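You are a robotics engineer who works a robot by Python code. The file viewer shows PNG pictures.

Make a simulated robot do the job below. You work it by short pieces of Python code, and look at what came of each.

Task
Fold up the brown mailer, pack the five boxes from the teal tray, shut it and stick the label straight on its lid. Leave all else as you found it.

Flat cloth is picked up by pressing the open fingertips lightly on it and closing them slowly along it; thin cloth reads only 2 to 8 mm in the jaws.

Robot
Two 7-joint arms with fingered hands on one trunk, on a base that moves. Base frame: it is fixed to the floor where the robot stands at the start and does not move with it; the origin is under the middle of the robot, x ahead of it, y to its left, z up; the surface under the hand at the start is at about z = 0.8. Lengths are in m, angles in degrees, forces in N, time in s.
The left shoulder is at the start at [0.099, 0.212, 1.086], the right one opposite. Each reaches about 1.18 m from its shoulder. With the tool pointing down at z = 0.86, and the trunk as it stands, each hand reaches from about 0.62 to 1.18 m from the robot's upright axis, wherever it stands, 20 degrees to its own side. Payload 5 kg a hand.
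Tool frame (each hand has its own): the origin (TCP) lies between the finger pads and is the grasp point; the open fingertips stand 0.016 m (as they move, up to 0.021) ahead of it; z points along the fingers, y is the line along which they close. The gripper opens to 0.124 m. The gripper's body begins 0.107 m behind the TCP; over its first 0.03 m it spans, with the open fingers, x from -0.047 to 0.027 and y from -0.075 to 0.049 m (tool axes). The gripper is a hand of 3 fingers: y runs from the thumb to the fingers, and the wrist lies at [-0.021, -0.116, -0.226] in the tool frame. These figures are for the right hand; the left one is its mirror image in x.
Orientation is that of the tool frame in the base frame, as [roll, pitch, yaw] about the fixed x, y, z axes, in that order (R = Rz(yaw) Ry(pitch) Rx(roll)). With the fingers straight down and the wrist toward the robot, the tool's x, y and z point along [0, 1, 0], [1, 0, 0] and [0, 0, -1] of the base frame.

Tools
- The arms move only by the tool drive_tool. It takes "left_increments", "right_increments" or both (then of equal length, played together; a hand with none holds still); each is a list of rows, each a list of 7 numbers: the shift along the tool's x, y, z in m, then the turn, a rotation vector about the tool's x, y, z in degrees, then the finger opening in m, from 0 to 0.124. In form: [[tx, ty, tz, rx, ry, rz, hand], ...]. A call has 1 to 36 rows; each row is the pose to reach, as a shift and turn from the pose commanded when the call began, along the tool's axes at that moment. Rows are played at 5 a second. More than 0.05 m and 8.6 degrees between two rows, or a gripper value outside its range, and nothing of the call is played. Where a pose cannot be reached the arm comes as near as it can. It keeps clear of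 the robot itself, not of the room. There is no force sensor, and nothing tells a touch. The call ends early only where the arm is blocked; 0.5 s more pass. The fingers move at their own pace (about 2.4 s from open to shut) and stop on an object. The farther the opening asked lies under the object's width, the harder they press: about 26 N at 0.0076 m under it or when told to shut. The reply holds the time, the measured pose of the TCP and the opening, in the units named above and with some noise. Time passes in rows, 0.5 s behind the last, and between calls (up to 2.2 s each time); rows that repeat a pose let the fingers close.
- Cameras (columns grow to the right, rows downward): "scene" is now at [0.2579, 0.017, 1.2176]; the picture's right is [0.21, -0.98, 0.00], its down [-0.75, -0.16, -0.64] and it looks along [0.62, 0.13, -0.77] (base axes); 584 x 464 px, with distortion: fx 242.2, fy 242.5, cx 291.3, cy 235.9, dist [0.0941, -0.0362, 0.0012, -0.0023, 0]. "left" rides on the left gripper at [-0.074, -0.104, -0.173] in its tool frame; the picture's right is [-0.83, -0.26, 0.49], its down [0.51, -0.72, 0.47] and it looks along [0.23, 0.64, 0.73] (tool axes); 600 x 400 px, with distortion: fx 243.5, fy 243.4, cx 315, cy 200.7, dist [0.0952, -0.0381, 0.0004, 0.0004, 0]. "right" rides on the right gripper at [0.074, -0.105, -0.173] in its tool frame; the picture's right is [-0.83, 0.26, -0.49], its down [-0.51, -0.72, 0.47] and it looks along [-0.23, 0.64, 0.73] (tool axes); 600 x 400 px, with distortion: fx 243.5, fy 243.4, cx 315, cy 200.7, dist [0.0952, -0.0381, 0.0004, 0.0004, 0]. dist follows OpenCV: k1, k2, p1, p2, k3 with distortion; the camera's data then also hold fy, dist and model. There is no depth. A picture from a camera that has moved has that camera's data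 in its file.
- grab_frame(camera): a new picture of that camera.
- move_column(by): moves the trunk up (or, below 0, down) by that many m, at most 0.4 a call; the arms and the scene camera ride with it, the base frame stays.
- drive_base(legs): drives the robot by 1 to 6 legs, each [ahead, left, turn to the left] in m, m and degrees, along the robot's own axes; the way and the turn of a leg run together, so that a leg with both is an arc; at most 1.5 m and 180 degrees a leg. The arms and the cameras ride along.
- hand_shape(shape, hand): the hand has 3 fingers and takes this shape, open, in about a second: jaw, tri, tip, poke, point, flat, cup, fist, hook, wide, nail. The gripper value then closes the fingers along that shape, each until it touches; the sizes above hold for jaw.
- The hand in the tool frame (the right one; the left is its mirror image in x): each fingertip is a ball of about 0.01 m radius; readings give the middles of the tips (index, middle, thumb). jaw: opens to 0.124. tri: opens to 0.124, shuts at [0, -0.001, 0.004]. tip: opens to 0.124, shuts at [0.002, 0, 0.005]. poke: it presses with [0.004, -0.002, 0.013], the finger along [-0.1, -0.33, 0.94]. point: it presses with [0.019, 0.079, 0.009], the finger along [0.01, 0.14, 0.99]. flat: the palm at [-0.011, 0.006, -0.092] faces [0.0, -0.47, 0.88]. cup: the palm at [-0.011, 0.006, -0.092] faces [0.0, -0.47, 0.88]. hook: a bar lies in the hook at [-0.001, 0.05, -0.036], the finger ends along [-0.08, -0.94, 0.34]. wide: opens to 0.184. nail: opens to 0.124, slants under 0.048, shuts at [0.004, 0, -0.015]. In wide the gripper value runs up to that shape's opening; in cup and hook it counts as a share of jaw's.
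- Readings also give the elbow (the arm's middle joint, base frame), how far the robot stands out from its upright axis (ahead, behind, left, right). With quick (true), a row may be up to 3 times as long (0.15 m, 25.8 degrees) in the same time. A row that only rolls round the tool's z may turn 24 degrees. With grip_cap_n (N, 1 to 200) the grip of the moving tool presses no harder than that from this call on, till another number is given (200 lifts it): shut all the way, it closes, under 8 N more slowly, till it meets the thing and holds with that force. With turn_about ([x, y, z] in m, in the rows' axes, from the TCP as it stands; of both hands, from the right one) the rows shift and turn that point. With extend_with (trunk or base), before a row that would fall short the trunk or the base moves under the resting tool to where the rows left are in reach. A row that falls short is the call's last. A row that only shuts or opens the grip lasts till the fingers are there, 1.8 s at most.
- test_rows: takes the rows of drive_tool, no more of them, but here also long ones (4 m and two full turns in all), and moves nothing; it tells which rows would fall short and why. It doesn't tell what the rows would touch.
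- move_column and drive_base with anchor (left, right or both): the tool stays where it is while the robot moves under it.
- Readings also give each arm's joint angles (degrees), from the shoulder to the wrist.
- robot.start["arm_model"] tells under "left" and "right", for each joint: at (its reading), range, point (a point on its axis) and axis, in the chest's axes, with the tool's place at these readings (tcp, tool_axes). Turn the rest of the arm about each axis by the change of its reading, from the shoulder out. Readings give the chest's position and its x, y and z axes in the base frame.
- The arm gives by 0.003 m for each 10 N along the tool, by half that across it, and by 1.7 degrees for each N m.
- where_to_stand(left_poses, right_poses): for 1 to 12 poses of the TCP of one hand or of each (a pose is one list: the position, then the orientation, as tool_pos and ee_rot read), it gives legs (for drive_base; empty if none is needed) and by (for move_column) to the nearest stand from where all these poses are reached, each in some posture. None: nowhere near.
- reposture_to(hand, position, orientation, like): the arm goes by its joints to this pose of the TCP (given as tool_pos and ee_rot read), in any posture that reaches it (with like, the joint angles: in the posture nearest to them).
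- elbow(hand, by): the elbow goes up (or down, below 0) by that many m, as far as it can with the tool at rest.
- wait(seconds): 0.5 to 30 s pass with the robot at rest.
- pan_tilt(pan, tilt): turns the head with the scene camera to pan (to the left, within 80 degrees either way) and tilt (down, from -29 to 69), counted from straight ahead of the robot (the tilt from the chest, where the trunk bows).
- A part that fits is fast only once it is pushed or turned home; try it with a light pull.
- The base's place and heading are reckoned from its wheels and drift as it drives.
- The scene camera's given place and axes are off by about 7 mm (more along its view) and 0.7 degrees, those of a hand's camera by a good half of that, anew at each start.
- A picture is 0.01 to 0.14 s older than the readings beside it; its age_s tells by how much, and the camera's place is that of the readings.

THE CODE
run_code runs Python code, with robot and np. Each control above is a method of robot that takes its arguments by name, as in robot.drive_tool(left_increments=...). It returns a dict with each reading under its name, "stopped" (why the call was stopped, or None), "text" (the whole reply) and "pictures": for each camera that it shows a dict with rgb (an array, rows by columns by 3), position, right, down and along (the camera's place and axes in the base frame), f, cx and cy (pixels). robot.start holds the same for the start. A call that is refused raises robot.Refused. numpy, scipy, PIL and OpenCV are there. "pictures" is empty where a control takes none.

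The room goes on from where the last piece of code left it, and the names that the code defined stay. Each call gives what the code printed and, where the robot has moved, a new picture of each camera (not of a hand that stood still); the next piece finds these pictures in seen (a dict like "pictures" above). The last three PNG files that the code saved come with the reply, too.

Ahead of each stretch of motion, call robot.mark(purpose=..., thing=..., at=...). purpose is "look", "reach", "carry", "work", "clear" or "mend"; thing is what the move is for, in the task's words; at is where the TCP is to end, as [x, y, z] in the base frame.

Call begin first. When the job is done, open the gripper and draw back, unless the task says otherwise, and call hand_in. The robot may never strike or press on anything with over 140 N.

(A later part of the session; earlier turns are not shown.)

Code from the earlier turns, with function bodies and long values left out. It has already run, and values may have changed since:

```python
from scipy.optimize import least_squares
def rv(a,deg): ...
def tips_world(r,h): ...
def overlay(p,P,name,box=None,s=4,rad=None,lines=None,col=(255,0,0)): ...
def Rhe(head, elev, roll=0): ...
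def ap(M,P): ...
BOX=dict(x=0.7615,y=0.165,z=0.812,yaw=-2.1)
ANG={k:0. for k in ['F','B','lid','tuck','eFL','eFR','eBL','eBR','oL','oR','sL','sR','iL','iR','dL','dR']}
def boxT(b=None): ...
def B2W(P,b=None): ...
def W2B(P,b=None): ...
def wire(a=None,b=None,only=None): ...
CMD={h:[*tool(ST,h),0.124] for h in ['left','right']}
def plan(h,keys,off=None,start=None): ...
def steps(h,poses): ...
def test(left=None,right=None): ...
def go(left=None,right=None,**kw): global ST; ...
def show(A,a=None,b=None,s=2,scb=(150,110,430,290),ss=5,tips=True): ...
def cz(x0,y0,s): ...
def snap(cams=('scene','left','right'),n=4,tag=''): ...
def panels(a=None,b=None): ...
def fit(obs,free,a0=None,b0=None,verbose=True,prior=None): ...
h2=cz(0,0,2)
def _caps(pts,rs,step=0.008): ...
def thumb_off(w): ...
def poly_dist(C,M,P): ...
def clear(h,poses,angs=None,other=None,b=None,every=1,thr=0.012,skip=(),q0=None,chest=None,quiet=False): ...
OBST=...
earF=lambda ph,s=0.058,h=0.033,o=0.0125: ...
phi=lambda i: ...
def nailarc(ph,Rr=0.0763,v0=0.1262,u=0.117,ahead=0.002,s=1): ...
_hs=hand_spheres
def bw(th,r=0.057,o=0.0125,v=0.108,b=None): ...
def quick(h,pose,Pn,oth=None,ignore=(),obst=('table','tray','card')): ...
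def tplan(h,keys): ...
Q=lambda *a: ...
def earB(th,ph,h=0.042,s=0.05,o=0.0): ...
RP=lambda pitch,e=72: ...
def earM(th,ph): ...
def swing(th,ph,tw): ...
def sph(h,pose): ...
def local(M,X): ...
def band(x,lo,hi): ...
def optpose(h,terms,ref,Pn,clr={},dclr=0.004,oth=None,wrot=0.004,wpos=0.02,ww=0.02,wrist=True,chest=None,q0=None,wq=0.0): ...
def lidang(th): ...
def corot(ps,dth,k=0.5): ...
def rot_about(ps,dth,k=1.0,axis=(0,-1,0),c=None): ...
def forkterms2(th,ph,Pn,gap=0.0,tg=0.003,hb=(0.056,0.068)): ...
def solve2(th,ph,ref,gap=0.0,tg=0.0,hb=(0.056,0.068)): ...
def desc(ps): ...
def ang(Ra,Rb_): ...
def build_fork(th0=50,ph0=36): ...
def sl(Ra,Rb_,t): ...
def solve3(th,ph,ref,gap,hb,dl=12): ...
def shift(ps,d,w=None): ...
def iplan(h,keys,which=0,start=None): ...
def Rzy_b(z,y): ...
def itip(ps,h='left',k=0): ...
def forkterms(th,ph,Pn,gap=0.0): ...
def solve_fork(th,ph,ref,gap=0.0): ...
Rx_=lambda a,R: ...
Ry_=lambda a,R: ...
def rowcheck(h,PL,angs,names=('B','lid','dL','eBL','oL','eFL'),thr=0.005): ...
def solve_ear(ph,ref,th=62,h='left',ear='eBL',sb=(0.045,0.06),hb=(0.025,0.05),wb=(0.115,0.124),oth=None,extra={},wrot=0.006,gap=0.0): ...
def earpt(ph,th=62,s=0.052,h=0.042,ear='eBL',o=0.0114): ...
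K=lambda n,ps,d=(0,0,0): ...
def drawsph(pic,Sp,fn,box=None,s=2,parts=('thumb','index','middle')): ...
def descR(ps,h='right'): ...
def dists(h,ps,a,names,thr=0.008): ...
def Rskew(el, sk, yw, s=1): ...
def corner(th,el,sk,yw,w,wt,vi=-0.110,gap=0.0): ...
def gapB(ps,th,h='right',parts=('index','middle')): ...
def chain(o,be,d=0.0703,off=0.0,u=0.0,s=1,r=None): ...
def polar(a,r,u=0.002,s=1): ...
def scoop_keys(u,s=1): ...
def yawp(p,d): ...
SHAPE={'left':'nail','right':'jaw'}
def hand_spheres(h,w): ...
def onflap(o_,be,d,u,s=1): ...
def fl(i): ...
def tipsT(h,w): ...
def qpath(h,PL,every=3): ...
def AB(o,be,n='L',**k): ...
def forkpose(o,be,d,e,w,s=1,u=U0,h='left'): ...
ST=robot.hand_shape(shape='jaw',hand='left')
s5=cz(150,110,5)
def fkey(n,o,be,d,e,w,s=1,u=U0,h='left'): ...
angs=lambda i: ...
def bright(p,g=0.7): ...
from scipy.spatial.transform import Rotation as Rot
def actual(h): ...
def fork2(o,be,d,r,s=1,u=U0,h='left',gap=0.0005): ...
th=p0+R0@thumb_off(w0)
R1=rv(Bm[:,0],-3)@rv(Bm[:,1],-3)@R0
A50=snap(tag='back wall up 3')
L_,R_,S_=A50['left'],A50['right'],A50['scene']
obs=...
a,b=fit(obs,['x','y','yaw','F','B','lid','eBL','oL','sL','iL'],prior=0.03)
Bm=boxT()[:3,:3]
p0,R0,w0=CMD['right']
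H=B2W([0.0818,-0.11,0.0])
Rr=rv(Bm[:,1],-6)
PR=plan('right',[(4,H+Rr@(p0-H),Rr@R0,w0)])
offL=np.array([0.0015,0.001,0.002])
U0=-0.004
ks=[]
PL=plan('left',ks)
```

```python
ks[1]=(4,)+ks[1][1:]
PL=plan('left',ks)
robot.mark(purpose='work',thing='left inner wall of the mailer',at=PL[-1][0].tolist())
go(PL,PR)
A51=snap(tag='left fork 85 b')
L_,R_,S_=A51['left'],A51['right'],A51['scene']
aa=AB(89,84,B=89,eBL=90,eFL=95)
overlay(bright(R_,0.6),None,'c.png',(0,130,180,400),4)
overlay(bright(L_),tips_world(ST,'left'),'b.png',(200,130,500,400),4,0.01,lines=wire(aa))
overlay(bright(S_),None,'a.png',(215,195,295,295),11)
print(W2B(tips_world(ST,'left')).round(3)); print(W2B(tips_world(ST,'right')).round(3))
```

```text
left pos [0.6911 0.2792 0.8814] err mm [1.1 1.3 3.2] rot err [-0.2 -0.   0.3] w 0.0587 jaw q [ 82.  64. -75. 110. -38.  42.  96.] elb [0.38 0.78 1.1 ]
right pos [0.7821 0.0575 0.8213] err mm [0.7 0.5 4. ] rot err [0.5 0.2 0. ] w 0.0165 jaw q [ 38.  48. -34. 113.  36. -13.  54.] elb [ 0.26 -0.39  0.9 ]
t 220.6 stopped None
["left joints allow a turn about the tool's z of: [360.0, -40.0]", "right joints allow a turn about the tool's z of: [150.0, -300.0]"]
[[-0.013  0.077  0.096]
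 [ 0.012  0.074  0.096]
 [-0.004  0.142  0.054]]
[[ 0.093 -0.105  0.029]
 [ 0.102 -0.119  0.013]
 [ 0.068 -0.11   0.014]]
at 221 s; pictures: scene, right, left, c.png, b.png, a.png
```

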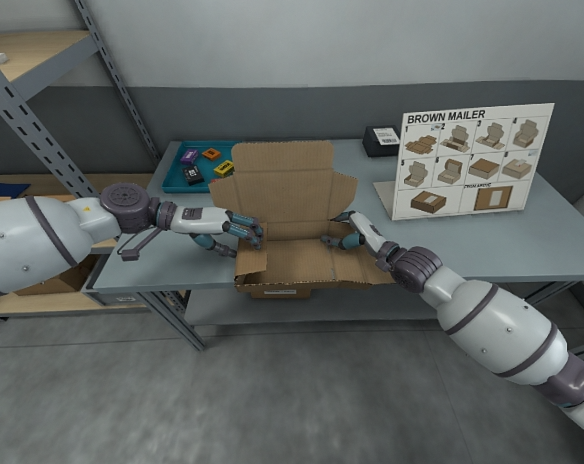

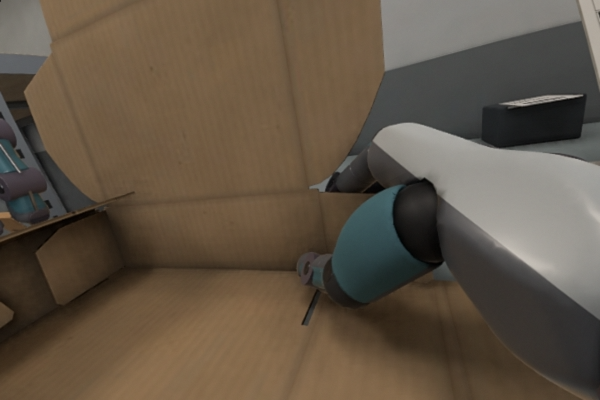

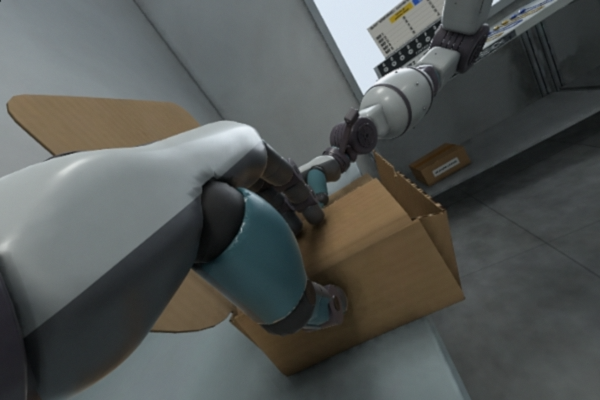

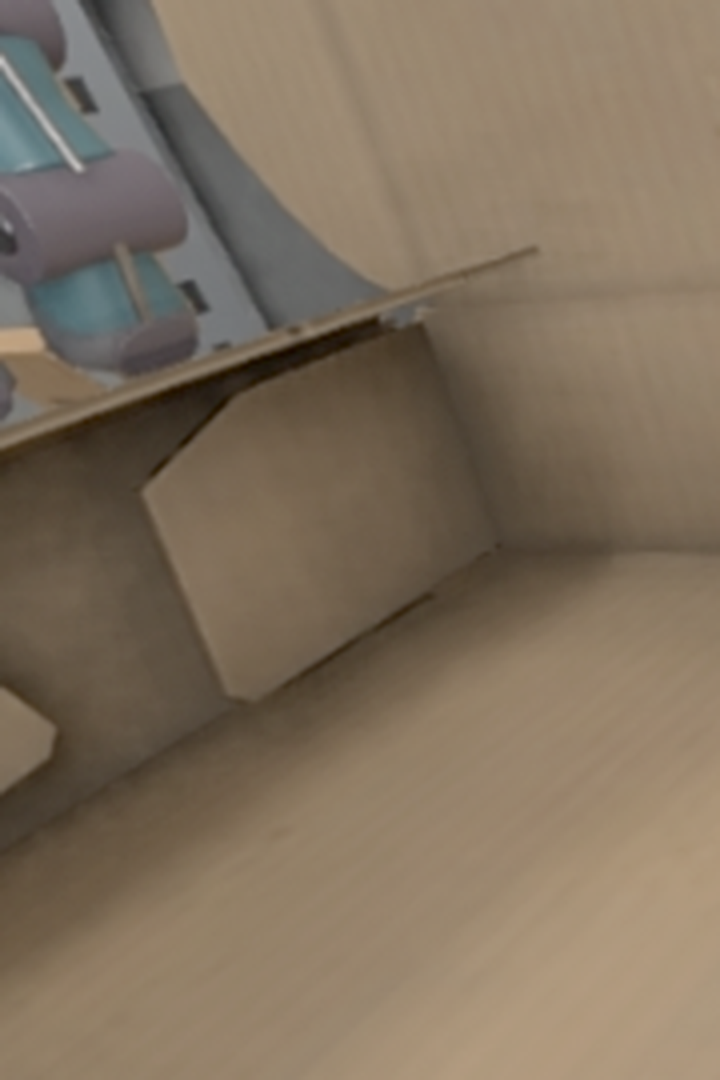

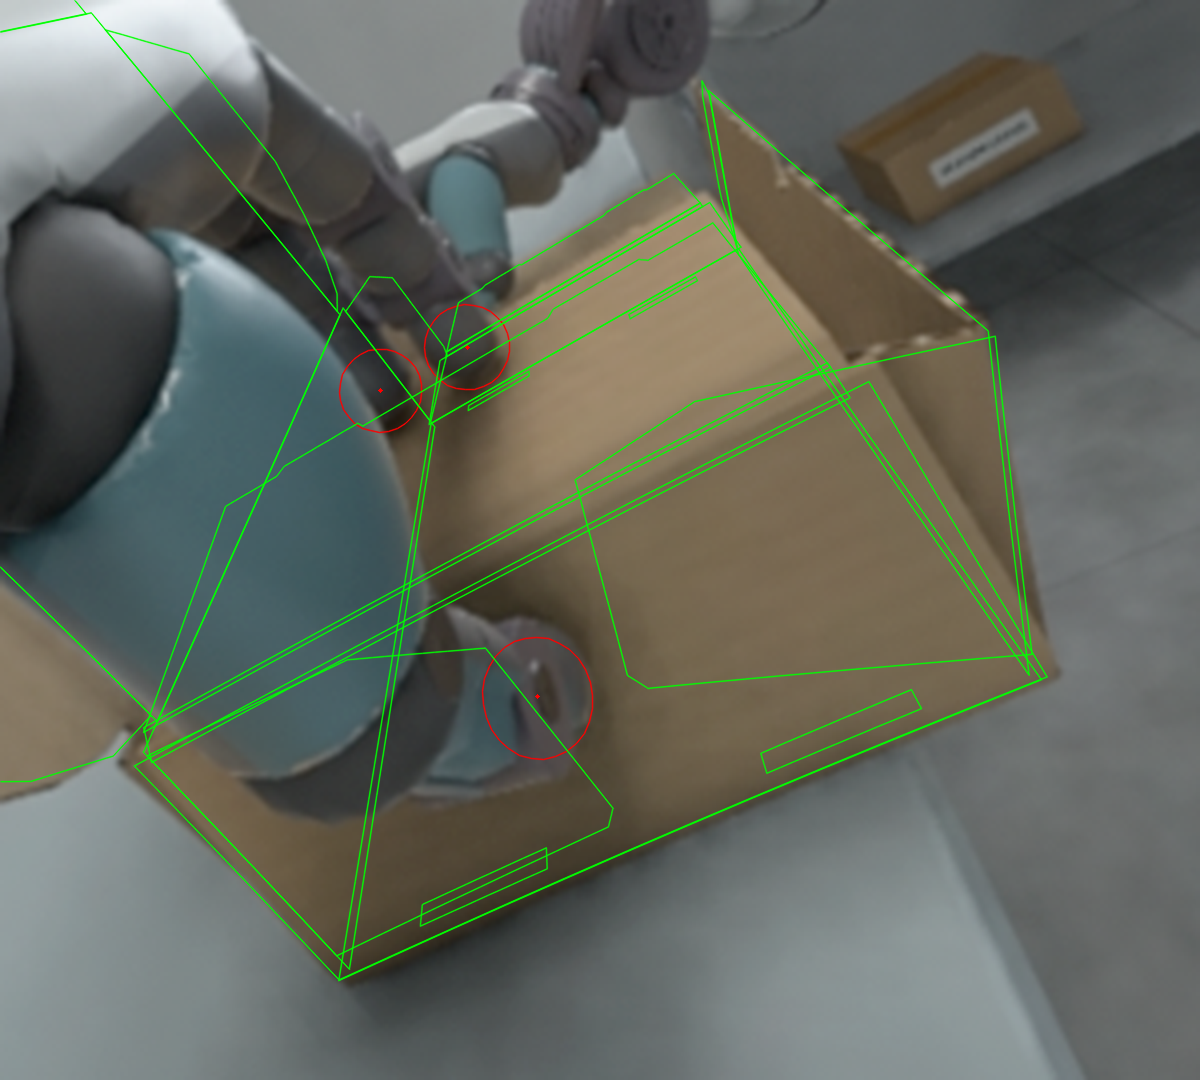

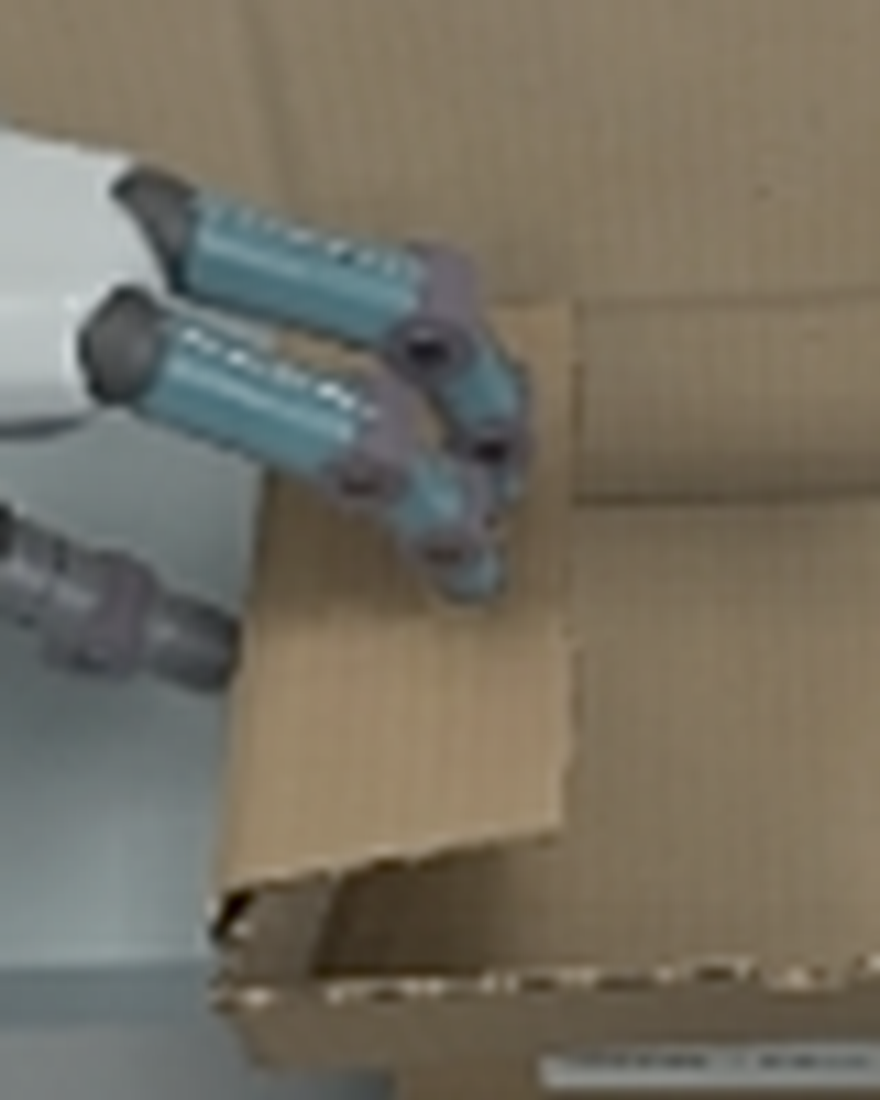

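```python
zr=cz(0,130,4); zl=cz(200,130,4); zs=cz(215,195,11)
obs=[(L_,'oL',(-.083,.129,-.0028),zl(1060,675)),(L_,'oL',(.083,.129,-.0028),zl(348,984)),(L_,'oL',(-.083,.202,-.0028),zl(876,364)),(L_,'iL',(-.0757,.2793,-.0028),zl(706,190)),
(L_,'F',(-.1548,.1262,-.0014),zl(988,328)),(L_,'B',(.1548,.1262,-.0014),zl(117,762)),
(R_,'floor',(.0818,.126,0),zr(499,547)),(R_,'eBL',(.137,.2025,0),zr(144,494)),(R_,'eBL',(.089,.2025,0),zr(227,695)),(R_,'eFL',(-.089,.2025,0),zr(54,728)),(R_,'eBL',(.153,.1262,0),zr(422,323)),
(R_,'iL',(.0757,.2793,-.0014),zr(537,250)),(R_,'B',(.1548,-.1262,0),(319.5,192.5)),(R_,'floor',(.0265,-.12,0),(301.5,324.5)),(R_,'lid',(.315,.118,0),(50,41)),(R_,'dL',(.286,.181,0),(25,90)),
(S_,'iL',(-.0757,.2793,-.0028),zs(560,826)),(S_,'iL',(.0757,.2793,-.0028),zs(570,300)),(S_,'F',(-.1548,.1262,0),zs(218,995))]
a,b=fit(obs,['x','y','yaw','F','B','lid','eFL','eBL','oL','sL','iL'],a0=aa,prior=0.03)
Pn=panels(a,b)
for n in('eFL','eBL','oL','sL'):
    M,P=Pn[n]; print(n,W2B(ap(M,P),b).round(4).tolist())
print(W2B(tips_world(ST,'left'),b).round(3))
```

```text
{'x': (np.float64(0.6967), np.float64(0.4)), 'y': (np.float64(0.1684), np.float64(0.6)), 'yaw': (np.float64(2.5241), np.float64(0.2)), 'F': (np.float64(75.2), np.float64(0.6)), 'B': (np.float64(84.0), np.float64(0.5)), 'lid': (np.float64(0.7), np.float64(0.8)), 'eFL': (np.float64(101.5), np.float64(2.1)), 'eBL': (np.float64(106.5), np.float64(0.8)), 'oL': (np.float64(93.5), np.float64(1.4)), 'sL': (np.float64(17.0), np.float64(18.4)), 'iL': (np.float64(60.3), np.float64(17.9))}
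res [3.6 2.5 1.7 0.3 1.  3.  3.4 0.6 1.1 0.1 3.5 0.9 2.  2.  4.7 3.  0.9 1.  1.1]
eFL [[-0.0829, 0.1248, 0.0018], [-0.014, 0.1103, 0.0201], [-0.0116, 0.1096, 0.0246], [-0.0239, 0.1096, 0.071], [-0.0513, 0.1147, 0.0769], [-0.1003, 0.1248, 0.0674]]
eBL [[0.0826, 0.1249, 0.0019], [0.0131, 0.1042, 0.0092], [0.0102, 0.1032, 0.0134], [0.0152, 0.1032, 0.0611], [0.0408, 0.1104, 0.0712], [0.0896, 0.1249, 0.0694]]
oL [[-0.083, 0.1276, -0.0015], [-0.083, 0.1232, 0.0714], [0.083, 0.1232, 0.0714], [0.083, 0.1276, -0.0015]]
sL [[-0.079, 0.1233, 0.071], [-0.079, 0.1208, 0.0775], [0.079, 0.1208, 0.0775], [0.079, 0.1233, 0.071]]
[[-0.01   0.076  0.096]
 [ 0.015  0.073  0.096]
 [-0.     0.142  0.054]]
at 221 s; pictures: none, as the robot has not moved
```

```python
BOX.update({k:float(b[k]) for k in('x','y','yaw')}); Bm=boxT()[:3,:3]
ANG.update({k:float(a[k]) for k in('F','B','lid','eFL','eBL','oL','sL','iL')})
U0=-0.002
ks=[]
for n,o,be,d,r in [(3,88.5,99,.046,.052),(4,88.5,116,.043,.050)]:
    ps,e=fork2(o,be,d,r,u=U0); print(be,round(e),round(ps[2],4),W2B(tipsT('left',ps[2])@ps[1].T+ps[0]).round(3).tolist()); ks.append((n,ps[0]-offL,ps[1],ps[2]))
PL=plan('left',ks)
go(PL)
A52=snap(tag='left fork 115')
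L_,R_,S_=A52['left'],A52['right'],A52['scene']
overlay(bright(R_,0.6),None,'c.png',(0,130,180,400),4)
overlay(bright(L_),None,'b.png',(200,130,500,400),4)
overlay(bright(S_),None,'a.png',(215,195,295,295),11)
print(W2B(tips_world(ST,'left')).round(3))
```

```text
99 64 0.0514 [[-0.011, 0.079, 0.082], [0.014, 0.079, 0.082], [-0.002, 0.143, 0.051]]
116 72 0.0446 [[-0.011, 0.081, 0.068], [0.014, 0.081, 0.068], [-0.002, 0.143, 0.049]]
left pos [0.6898 0.2785 0.8819] err mm [ 1.5 -1.8 18.1] rot err [-2.7 -0.1  0.1] w 0.0519 jaw q [ 93.  63. -83. 113. -56.  41. 116.] elb [0.4  0.78 1.13]
right pos [0.7828 0.0565 0.819 ] err mm [ 1.4 -0.5  1.7] rot err [ 0.6  0.2 -0.2] w 0.0165 jaw q [ 38.  47. -34. 113.  36. -13.  54.] elb [ 0.27 -0.39  0.9 ]
t 222.6 stopped None
["left joints allow a turn about the tool's z of: [330.0, -20.0]"]
[[-0.011  0.075  0.087]
 [ 0.013  0.071  0.09 ]
 [-0.003  0.136  0.067]]
at 223 s; pictures: scene, left, c.png, b.png, a.png
```

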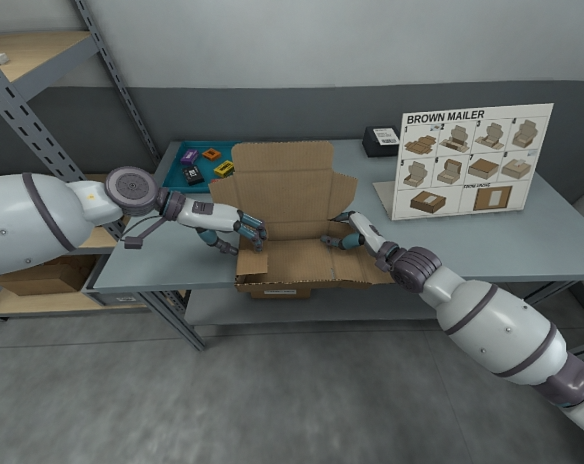

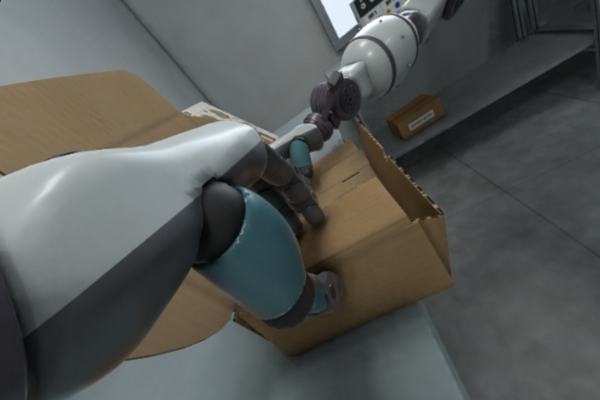

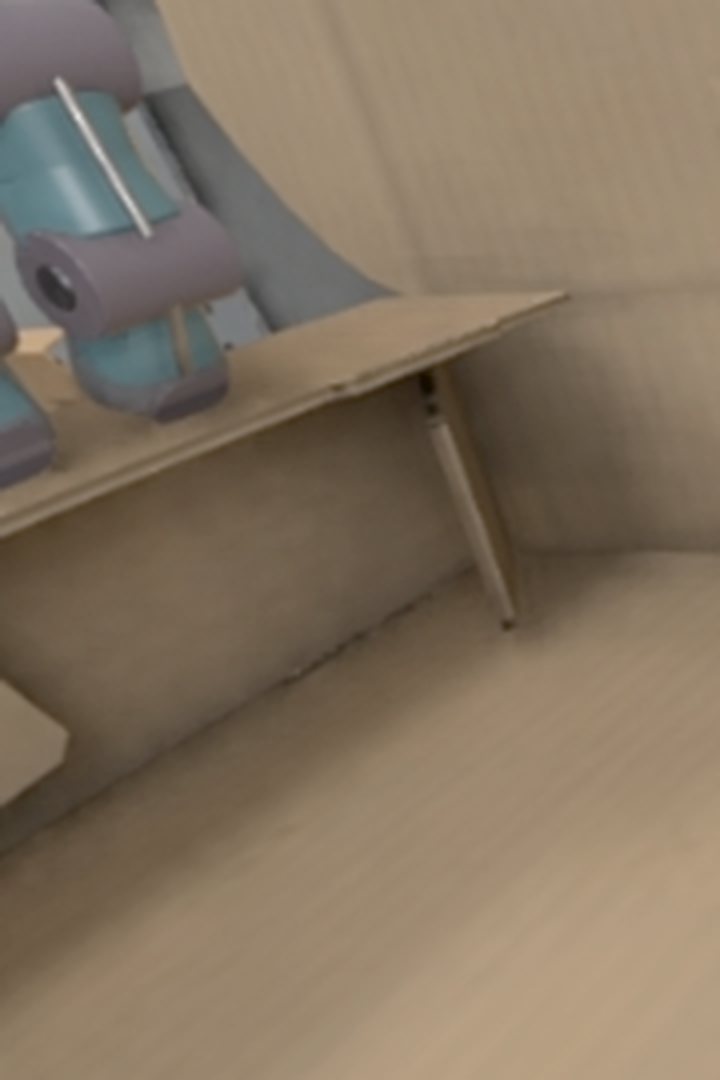

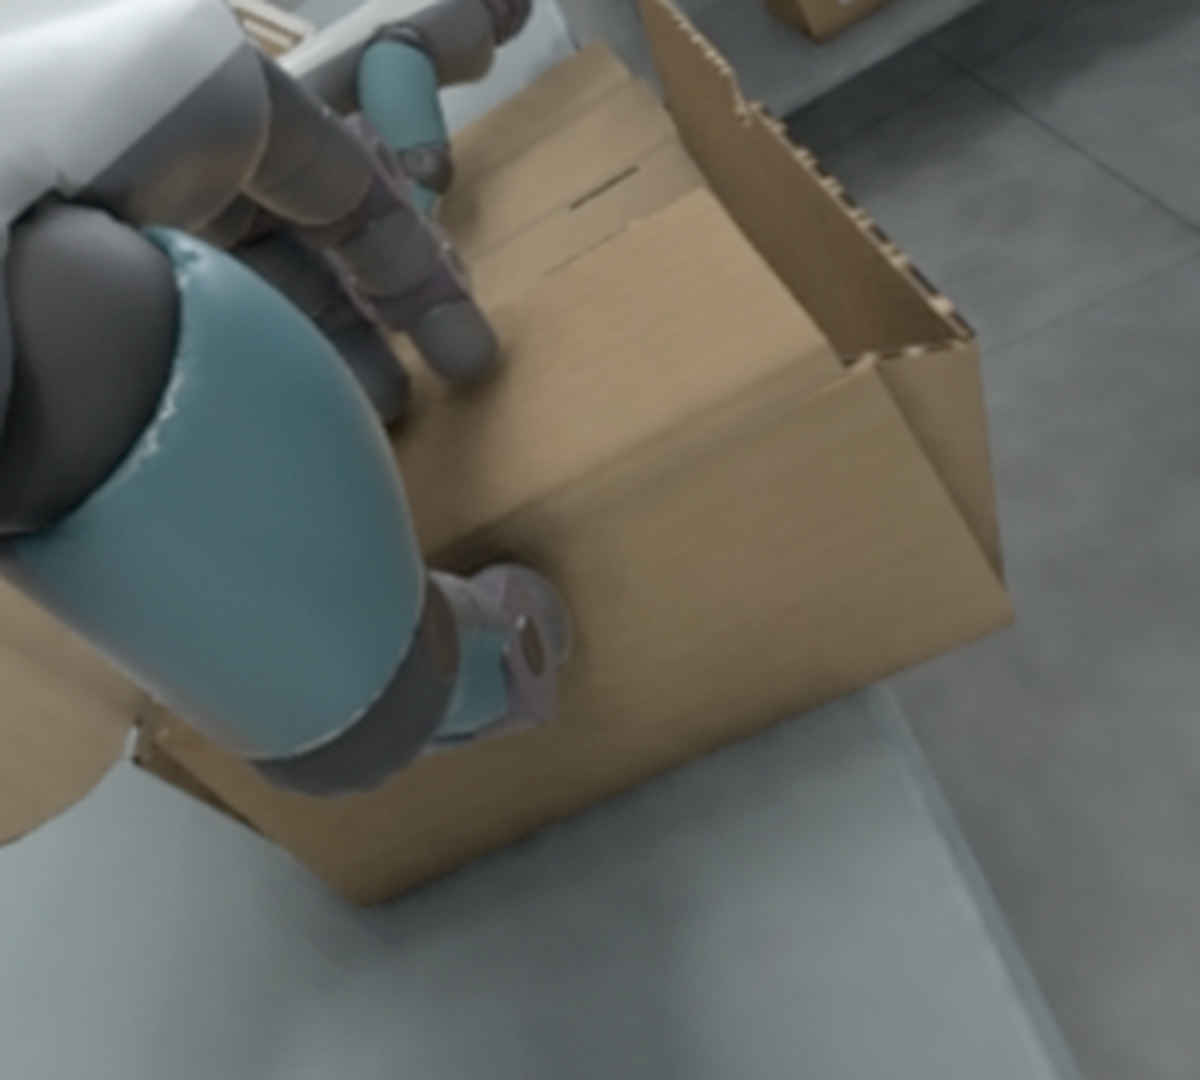

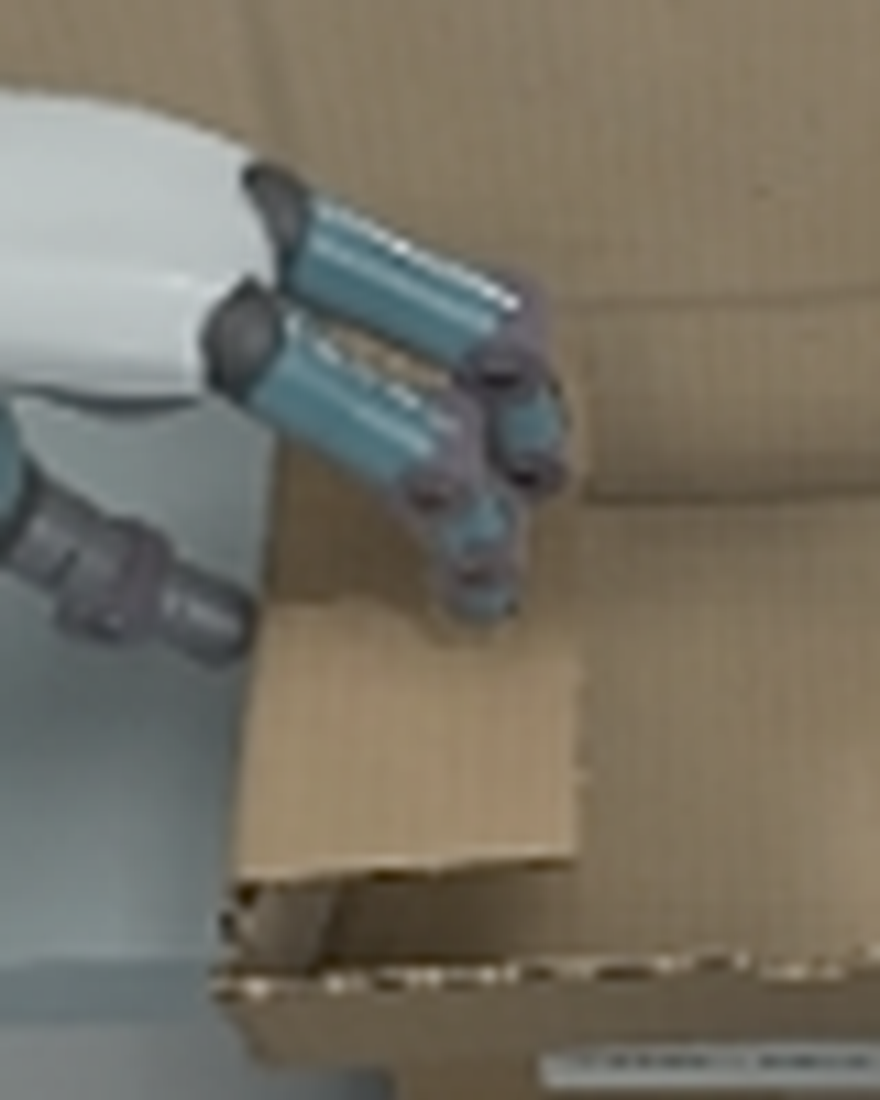

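```python
obs=[(L_,'oL',(-.083,.129,-.0028),zl(1014,620)),(L_,'oL',(.083,.129,-.0028),zl(366,906)),(L_,'oL',(-.083,.202,-.0028),zl(872,364)),(L_,'iL',(-.0757,.2793,-.0028),zl(706,186)),(L_,'oL',(.083,.202,-.0028),zl(156,735)),
(L_,'F',(-.1548,.1262,-.0014),zl(976,338)),(L_,'B',(.1548,.1262,-.0014),zl(132,762)),
(R_,'eBL',(.137,.2025,-.0014),zr(436,426)),(R_,'eBL',(.089,.2025,-.0014),zr(505,620)),(R_,'eFL',(-.089,.2025,0),zr(68,732)),
(R_,'iL',(.0757,.2793,-.0014),zr(570,296)),(R_,'B',(.1548,-.1262,0),(319.5,192.5)),(R_,'floor',(.0265,-.12,0),(301.5,324.5)),(R_,'lid',(.315,.118,0),(50,41)),
(S_,'iL',(-.0757,.2793,-.0028),zs(574,853)),(S_,'iL',(.0757,.2793,-.0028),zs(580,322)),(S_,'F',(-.1548,.1262,0),zs(215,985))]
a,b=fit(obs,['x','y','yaw','F','B','lid','eFL','eBL','oL','sL','iL'],a0=dict(eBL=140,oL=97,iL=70),prior=0.03)
Pn=panels(a,b)
for n in('eFL','eBL','oL','sL','iL'):
    M,P=Pn[n]; print(n,W2B(ap(M,P),b).round(4).tolist()[:6])
print(W2B(tips_world(ST,'left'),b).round(3))
overlay(bright(R_,0.6),None,'c.png',(0,130,180,400),4,lines=wire(a,b))
```

```text
{'x': (np.float64(0.6971), np.float64(0.5)), 'y': (np.float64(0.1684), np.float64(0.4)), 'yaw': (np.float64(2.0876), np.float64(0.2)), 'F': (np.float64(75.2), np.float64(0.7)), 'B': (np.float64(83.1), np.float64(0.6)), 'lid': (np.float64(2.3), np.float64(0.9)), 'eFL': (np.float64(105.8), np.float64(2.2)), 'eBL': (np.float64(145.9), np.float64(0.5)), 'oL': (np.float64(95.0), np.float64(0.7)), 'sL': (np.float64(5.4), np.float64(11.0)), 'iL': (np.float64(80.8), np.float64(10.6))}
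res [0.9 1.2 1.4 1.2 1.5 0.8 0.5 0.6 0.5 0.8 0.6 1.8 0.8 5.5 1.2 0.3 1. ]
eFL [[-0.083, 0.1249, 0.0018], [-0.0153, 0.105, 0.0197], [-0.013, 0.1041, 0.0242], [-0.0253, 0.1041, 0.0706], [-0.0522, 0.111, 0.0766], [-0.1003, 0.1249, 0.0673]]
eBL [[0.0834, 0.1254, 0.0018], [0.0429, 0.0651, 0.0067], [0.0414, 0.0622, 0.0108], [0.0472, 0.0622, 0.0584], [0.0629, 0.0833, 0.0693], [0.0915, 0.1254, 0.0691]]
oL [[-0.083, 0.1276, -0.0015], [-0.083, 0.1213, 0.0712], [0.083, 0.1213, 0.0712], [0.083, 0.1276, -0.0015]]
sL [[-0.079, 0.1213, 0.0711], [-0.079, 0.12, 0.078], [0.079, 0.12, 0.078], [0.079, 0.1213, 0.0711]]
iL [[-0.079, 0.1214, 0.0768], [-0.0757, 0.0512, 0.0753], [-0.058, 0.0512, 0.0753], [-0.056, 0.0483, 0.0753], [-0.031, 0.0483, 0.0753], [-0.029, 0.0512, 0.0753]]
[[-0.012  0.075  0.087]
 [ 0.013  0.071  0.09 ]
 [-0.004  0.136  0.067]]
at 223 s; pictures: c.png
```

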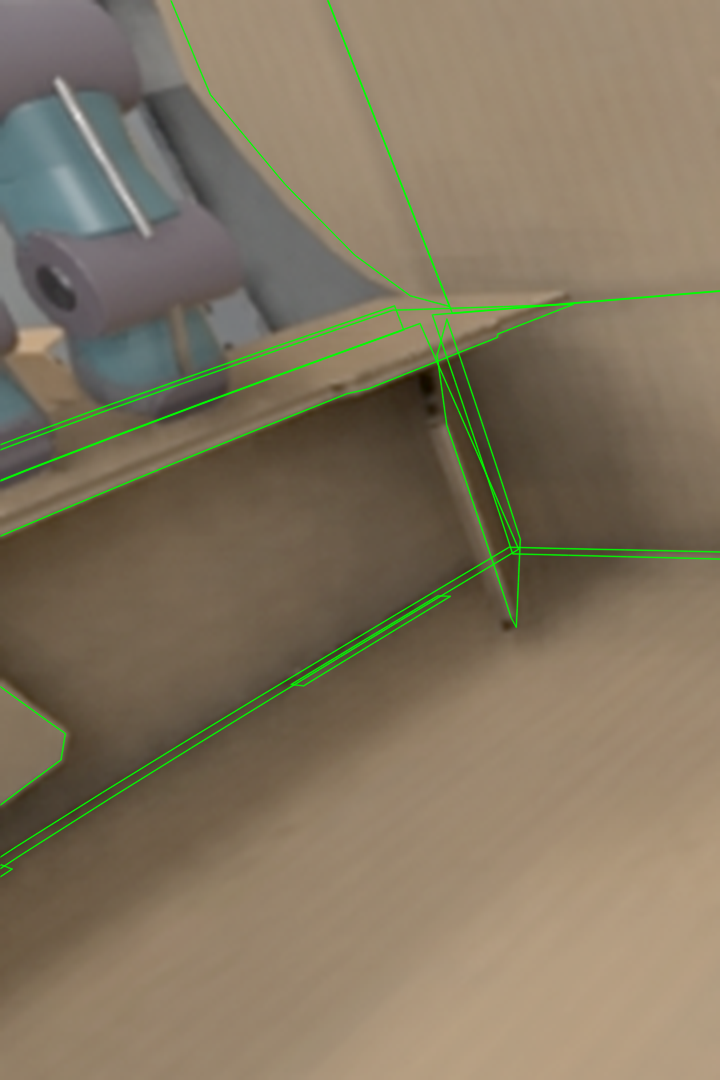

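```python
BOX.update({k:float(b[k]) for k in('x','y','yaw')}); Bm=boxT()[:3,:3]
ANG.update({k:float(a[k]) for k in('F','B','lid','eFL','eBL','oL','sL','iL')})
_hand_spheres0=hand_spheres; _tipsT0=tipsT
def _J(h,w):
    sg=-1 if h=='left' else 1; Y=lambda x,y,z:np.array([sg*x,y,-z]); f=np.clip((w-0.124)/0.06,0,1); q=f*(0.6+0.4*f)
    J0=dict(index=[Y(.008,.038,.098),Y(.008,.058,.044),Y(.008,.069,.013),Y(.008,.071,-.004)],middle=[Y(-.018,.04,.10),Y(-.017,.076,.052),Y(-.016,.079,.016),Y(-.016,.072,-.005)],thumb=[Y(.008,-.035,.122),Y(.006,-.042,.09),Y(.004,-.05,.062),Y(.002,-.065,.023),Y(0,-.072,-.002)])
    J1=dict(index=[Y(.008,.038,.098),Y(.008,.083,.07),Y(.008,.097,.04),Y(.008,.102,.019)],middle=[Y(-.018,.04,.10),Y(-.017,.093,.076),Y(-.016,.101,.04),Y(-.015,.101,.018)],thumb=[Y(.008,-.035,.122),Y(.006,-.046,.092),Y(.004,-.06,.066),Y(.002,-.083,.037),Y(0,-.103,.019)])
    return {k:[a+np.array([f,f,q])*(b-a) for a,b in zip(J0[k],J1[k])] for k in J0}
def hand_spheres(h,w):
    if SHAPE[h]=='nail' or w<=0.1245: return _hand_spheres0(h,w)
    o=_hs(h,0.124); J=_J(h,w)
    for k,r in (('index',[.012,.0125,.0105,.01]),('middle',[.012,.0125,.0105,.01]),('thumb',[.018,.021,.016,.0135,.0105])): o[k]=np.array(_caps([tuple(x) for x in J[k]],r))
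    return o
def tipsT(h,w):
    if SHAPE[h]=='nail' or w<=0.1245: return _tipsT0(h,w)
    J=_J(h,w); return np.array([J[k][-1] for k in('index','middle','thumb')])
def span(th,fi,e,w=None,h='right',head=90):
    """pose with thumb tip at th (box), index tip toward fi (box), z pitched e"""
    th=np.array(th,float); fi=np.array(fi,float)
    if w is None:
        ws=np.linspace(0,0.184,185); sep=[np.linalg.norm(tipsT(h,x)[0]-tipsT(h,x)[2]) for x in ws]; w=float(np.interp(np.linalg.norm(fi-th),sep,ws))
    T=tipsT(h,w); dT=T[0]-T[2]; d=fi-th
    z=Rhe(head,e)[:,2]
    R=Rot.align_vectors([d/np.linalg.norm(d),z],[dT/np.linalg.norm(dT),[0,0,1]],weights=[1e4,1])[0].as_matrix()
    R=Bm@R; return [B2W(th)-R@T[2],R,w]
def desc2(h,ps,a,names=('B','lid','dR','eBR','F','eFR','floor','oR'),thr=0.008):
    print('  w %.3f'%ps[2],W2B(tipsT(h,ps[2])@ps[1].T+ps[0]).round(3).tolist(),dists(h,ps,a,names,thr))
for e in (30,40):
  for fi,thv in (((0.0945,-0.108,0.05),-0.10),((0.0945,-0.108,0.04),-0.11)):
    ps=span((-0.0945,thv,0.067),fi,e); print(e,fi)
    for ee in (0,25,50): desc2('right',ps,dict(F=90,B=90,eBR=ee,lid=0))
```

```text
30 (0.0945, -0.108, 0.05)
  w 0.169 [[0.094, -0.108, 0.05], [0.091, -0.119, 0.03], [-0.094, -0.1, 0.067]] {'in-B': -5, 'in-lid': 4, 'in-dR': -2, 'in-eBR': -11, 'mi-B': -2, 'mi-eBR': -11, 'th-F': -12, 'th-eFR': -3}
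  w 0.169 [[0.094, -0.108, 0.05], [0.091, -0.119, 0.03], [-0.094, -0.1, 0.067]] {'in-B': -5, 'in-lid': 4, 'in-dR': -2, 'in-eBR': -6, 'mi-B': -2, 'mi-eBR': -6, 'th-F': -12, 'th-eFR': -3}
  w 0.169 [[0.094, -0.108, 0.05], [0.091, -0.119, 0.03], [-0.094, -0.1, 0.067]] {'in-B': -5, 'in-lid': 4, 'in-dR': -2, 'in-eBR': -5, 'mi-B': -2, 'mi-eBR': -2, 'th-F': -12, 'th-eFR': -3}
30 (0.0945, -0.108, 0.04)
  w 0.170 [[0.095, -0.108, 0.04], [0.09, -0.119, 0.02], [-0.094, -0.11, 0.067]] {'in-B': -3, 'in-dR': 6, 'in-eBR': -13, 'mi-B': -3, 'mi-eBR': -13, 'th-F': -13, 'th-eFR': -8}
  w 0.170 [[0.095, -0.108, 0.04], [0.09, -0.119, 0.02], [-0.094, -0.11, 0.067]] {'in-B': -3, 'in-dR': 6, 'in-eBR': -6, 'mi-B': -3, 'mi-eBR': -7, 'th-F': -13, 'th-eFR': -8, 'pa-eBR': 7}
  w 0.170 [[0.095, -0.108, 0.04], [0.09, -0.119, 0.02], [-0.094, -0.11, 0.067]] {'in-B': -3, 'in-dR': 6, 'in-eBR': -3, 'mi-B': -3, 'mi-eBR': -1, 'th-F': -13, 'th-eFR': -8}
40 (0.0945, -0.108, 0.05)
  w 0.169 [[0.095, -0.108, 0.05], [0.091, -0.122, 0.032], [-0.094, -0.1, 0.067]] {'in-B': -6, 'in-lid': 0, 'in-dR': -9, 'in-eBR': -8, 'mi-B': -2, 'mi-eBR': -9, 'th-F': -10, 'th-eFR': 0}
  w 0.169 [[0.095, -0.108, 0.05], [0.091, -0.122, 0.032], [-0.094, -0.1, 0.067]] {'in-B': -6, 'in-lid': 0, 'in-dR': -9, 'in-eBR': -6, 'mi-B': -2, 'mi-eBR': -1, 'th-F': -10, 'th-eFR': 0}
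  w 0.169 [[0.095, -0.108, 0.05], [0.091, -0.122, 0.032], [-0.094, -0.1, 0.067]] {'in-B': -6, 'in-lid': 0, 'in-dR': -9, 'in-eBR': -6, 'mi-B': -2, 'mi-eBR': -1, 'th-F': -10, 'th-eFR': 0}
40 (0.0945, -0.108, 0.04)
  w 0.170 [[0.095, -0.108, 0.04], [0.091, -0.122, 0.022], [-0.094, -0.11, 0.067]] {'in-B': -4, 'in-lid': 6, 'in-dR': -3, 'in-eBR': -11, 'mi-B': -3, 'mi-eBR': -12, 'th-F': -11, 'th-eFR': -6}
  w 0.170 [[0.095, -0.108, 0.04], [0.091, -0.122, 0.022], [-0.094, -0.11, 0.067]] {'in-B': -4, 'in-lid': 6, 'in-dR': -3, 'in-eBR': -5, 'mi-B': -3, 'mi-eBR': -2, 'th-F': -11, 'th-eFR': -6}
  w 0.170 [[0.095, -0.108, 0.04], [0.091, -0.122, 0.022], [-0.094, -0.11, 0.067]] {'in-B': -4, 'in-lid': 6, 'in-dR': -3, 'in-eBR': -4, 'mi-B': -3, 'mi-eBR': -2, 'th-F': -11, 'th-eFR': -6}
at 223 s; pictures: none, as the robot has not moved
```

```python
def closest(h,ps,a,part,panel):
    Sp=sph(h,ps)[part]; M,P=panels(a)[panel]; d=poly_dist(Sp[:,:3],M,P)-Sp[:,3]; i=d.argmin(); C=Sp[i,:3]
    g=np.array([(poly_dist((C+1e-4*e)[None],M,P)-poly_dist((C-1e-4*e)[None],M,P))[0]/2e-4 for e in np.eye(3)])
    return d[i],W2B(C-g*(Sp[i,3]+d[i])),-Bm.T@g
def optspan(a,tv,tw,iv,ref,wmax=0.184,touch=True,extra=None):
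    p0,R0,w0=ref; Pn=panels(a)
    def un(x): return [p0+x[:3]*0.01,Rot.from_rotvec(x[3:6]*0.1).as_matrix()@R0,min(wmax,w0+x[6]*0.01)]
    def f(x):
        ps=un(x); Sp=sph('right',ps); T=W2B(tipsT('right',ps[2])@ps[1].T+ps[0]); o=[]
        D=lambda k,n:(poly_dist(Sp[k][:,:3],*Pn[n])-Sp[k][:,3]).min()
        for k in('index','middle','thumb','palm'):
            for n,c in (('B',0),('F',0),('lid',.006),('dR',.005),('eBR',0 if k!='palm' else .008),('eFR',0),('floor',.004),('oR',.004)): o.append(3*max(0,c-D(k,n)))
            o.append(3*max(0,0.005-(OBST['table'](Sp[k][:,:3])-Sp[k][:,3]).min()))
        o+= [2*max(0,T[2,0]+0.0945),2*max(0,0.094-T[0,0])]
        if touch: o+=[min(D('index','B'),D('middle','B')),D('thumb','F')]
        o+=[0.3*(T[2,1]-tv),0.3*(T[2,2]-tw),0.3*(T[0,1]-iv),0.3*max(0,w0+x[6]*0.01-wmax)]
        return np.r_[o,x[3:6]*0.1*0.003]*1e3
    s=least_squares(f,np.zeros(7),max_nfev=60); return un(s.x)
for tv,tw,iv,e in [(-0.09,0.066,-0.11,40),(-0.105,0.05,-0.11,35),(-0.07,0.068,-0.112,45),(-0.11,0.035,-0.112,35)]:
    aa=dict(F=90,B=90,eBR=45,eFR=30,lid=0)
    ps=optspan(aa,tv,tw,iv,span((-0.105,tv,tw),(0.098,iv,0.04),e),wmax=0.18)
    print(tv,tw,'z',(Bm.T@ps[1][:,2]).round(2)); desc2('right',ps,aa)
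    for k,n in(('thumb','F'),('index','B'),('middle','B')):
        d,P,nn=closest('right',ps,aa,k,n); print('     ',k,round(d*1e3,1),P.round(3),nn.round(2))
```

```text
-0.09 0.066 z [-0.03  0.84 -0.54]
  w 0.180 [[0.101, -0.112, 0.037], [0.093, -0.123, 0.018], [-0.094, -0.091, 0.081]] {'in-B': 2, 'in-dR': 5, 'in-eBR': 2, 'mi-B': 0, 'mi-eBR': 0, 'th-F': 0, 'pa-eBR': 8}
      thumb -0.2 [-0.082 -0.102  0.073] [-0.03 -0.   -1.  ]
      index 2.0 [ 0.083 -0.127  0.054] [-0.81  0.59  0.  ]
      middle -0.0 [ 0.083 -0.123  0.018] [-1. -0.  0.]
-0.105 0.05 z [-0.02  0.8  -0.6 ]
  w 0.180 [[0.102, -0.11, 0.036], [0.098, -0.123, 0.017], [-0.098, -0.1, 0.057]] {'in-B': 2, 'in-dR': 4, 'in-eBR': 2, 'mi-B': 4, 'mi-eBR': 5, 'th-F': -11, 'th-eFR': -5, 'pa-eBR': 6}
      thumb -11.1 [-0.08  -0.115  0.067] [-1. -0. -0.]
      index 1.6 [ 0.083 -0.127  0.054] [-0.9   0.43 -0.  ]
      middle 4.4 [ 0.083 -0.123  0.017] [-1. -0. -0.]
-0.07 0.068 z [ 0.11  0.89 -0.43]
  w 0.180 [[0.1, -0.116, 0.049], [0.093, -0.124, 0.028], [-0.094, -0.076, 0.081]] {'in-B': 2, 'in-dR': 5, 'in-eBR': 2, 'mi-B': 0, 'mi-eBR': 0, 'th-F': 0, 'pa-eBR': 8}
      thumb -0.2 [-0.082 -0.089  0.073] [ 0.09  0.   -1.  ]
      index 1.7 [ 0.083 -0.127  0.058] [-0.83  0.56 -0.  ]
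      middle -0.2 [ 0.083 -0.124  0.028] [-1. -0. -0.]
-0.11 0.035 z [-0.01  0.79 -0.61]
  w 0.180 [[0.093, -0.13, 0.054], [0.09, -0.143, 0.035], [-0.108, -0.126, 0.062]] {'in-B': 0, 'in-dR': 5, 'in-eBR': 0, 'mi-B': 7, 'mi-eBR': 6, 'th-F': 1, 'th-eFR': -1}
      thumb 1.2 [-0.082 -0.127  0.072] [ 0.44  0.89 -0.1 ]
      index 0.0 [ 0.083 -0.127  0.054] [-0.94  0.35  0.  ]
      middle 7.4 [ 0.082 -0.127  0.035] [-0.42  0.91  0.  ]
at 223 s; pictures: none, as the robot has not moved
```

```python
U0=-0.002
ks=[]
for n,o,be,d,r in [(3,87,88,.046,.053),(5,87,58,.052,.055)]:
    ps,e=fork2(o,be,d,r,u=U0); print(be,round(e),round(ps[2],4),W2B(tipsT('left',ps[2])@ps[1].T+ps[0]).round(3).tolist()); ks.append((n,ps[0]-offL,ps[1],ps[2]))
PL=plan('left',ks)
p0,R0,w0=CMD['right']
PR=[[p0,R0,w0]]*7+[[p0,R0,0.008]]+[[p0,R0,0.0]]*3
print(steps('left',PL))
robot.mark(purpose='mend',thing='left ears and back wall of the mailer',at=PL[-1][0].tolist())
go(PL,PR)
A53=snap(tag='eased 2')
L_,R_,S_=A53['left'],A53['right'],A53['scene']
aa=dict(oL=87,sL=5,iL=53,B=91,eBL=88,eFL=92,F=73)
overlay(bright(R_,0.6),tips_world(ST,'right'),'c.png',None,2,0.01,lines=wire(aa))
overlay(bright(L_),None,'b.png',(200,130,500,400),4)
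overlay(S_,None,'a.png',(150,110,430,300),5,lines=wire(aa))
print(W2B(tips_world(ST,'left')).round(3)); print(W2B(tips_world(ST,'right')).round(3))
```

```text
88 56 0.0534 [[-0.011, 0.083, 0.093], [0.014, 0.083, 0.092], [-0.002, 0.145, 0.052]]
58 38 0.0614 [[-0.011, 0.094, 0.117], [0.014, 0.094, 0.117], [-0.002, 0.145, 0.054]]
(np.float64(0.004983868087433043), np.float64(6.047850471563932))
left pos [0.6914 0.2912 0.8904] err mm [2.3 1.1 1.2] rot err [0.  0.3 0.2] w 0.0614 jaw q [ 68.  62. -63. 104. -16.  50.  75.] elb [0.35 0.78 1.05]
right pos [0.7828 0.0572 0.8207] err mm [1.4 0.2 3.4] rot err [ 0.5  0.2 -0.3] w 0.0071 jaw q [ 38.  47. -34. 113.  36. -13.  54.] elb [ 0.26 -0.39  0.9 ]
t 225.4 stopped None
["left joints allow a turn about the tool's z of: [360.0, -260.0]", "right joints allow a turn about the tool's z of: [150.0, -300.0]"]
[[-0.01   0.094  0.117]
 [ 0.015  0.095  0.115]
 [-0.002  0.146  0.052]]
[[ 0.092 -0.107  0.026]
 [ 0.094 -0.123  0.009]
 [ 0.073 -0.112  0.015]]
at 225 s; pictures: scene, right, left, c.png, b.png, a.png
```

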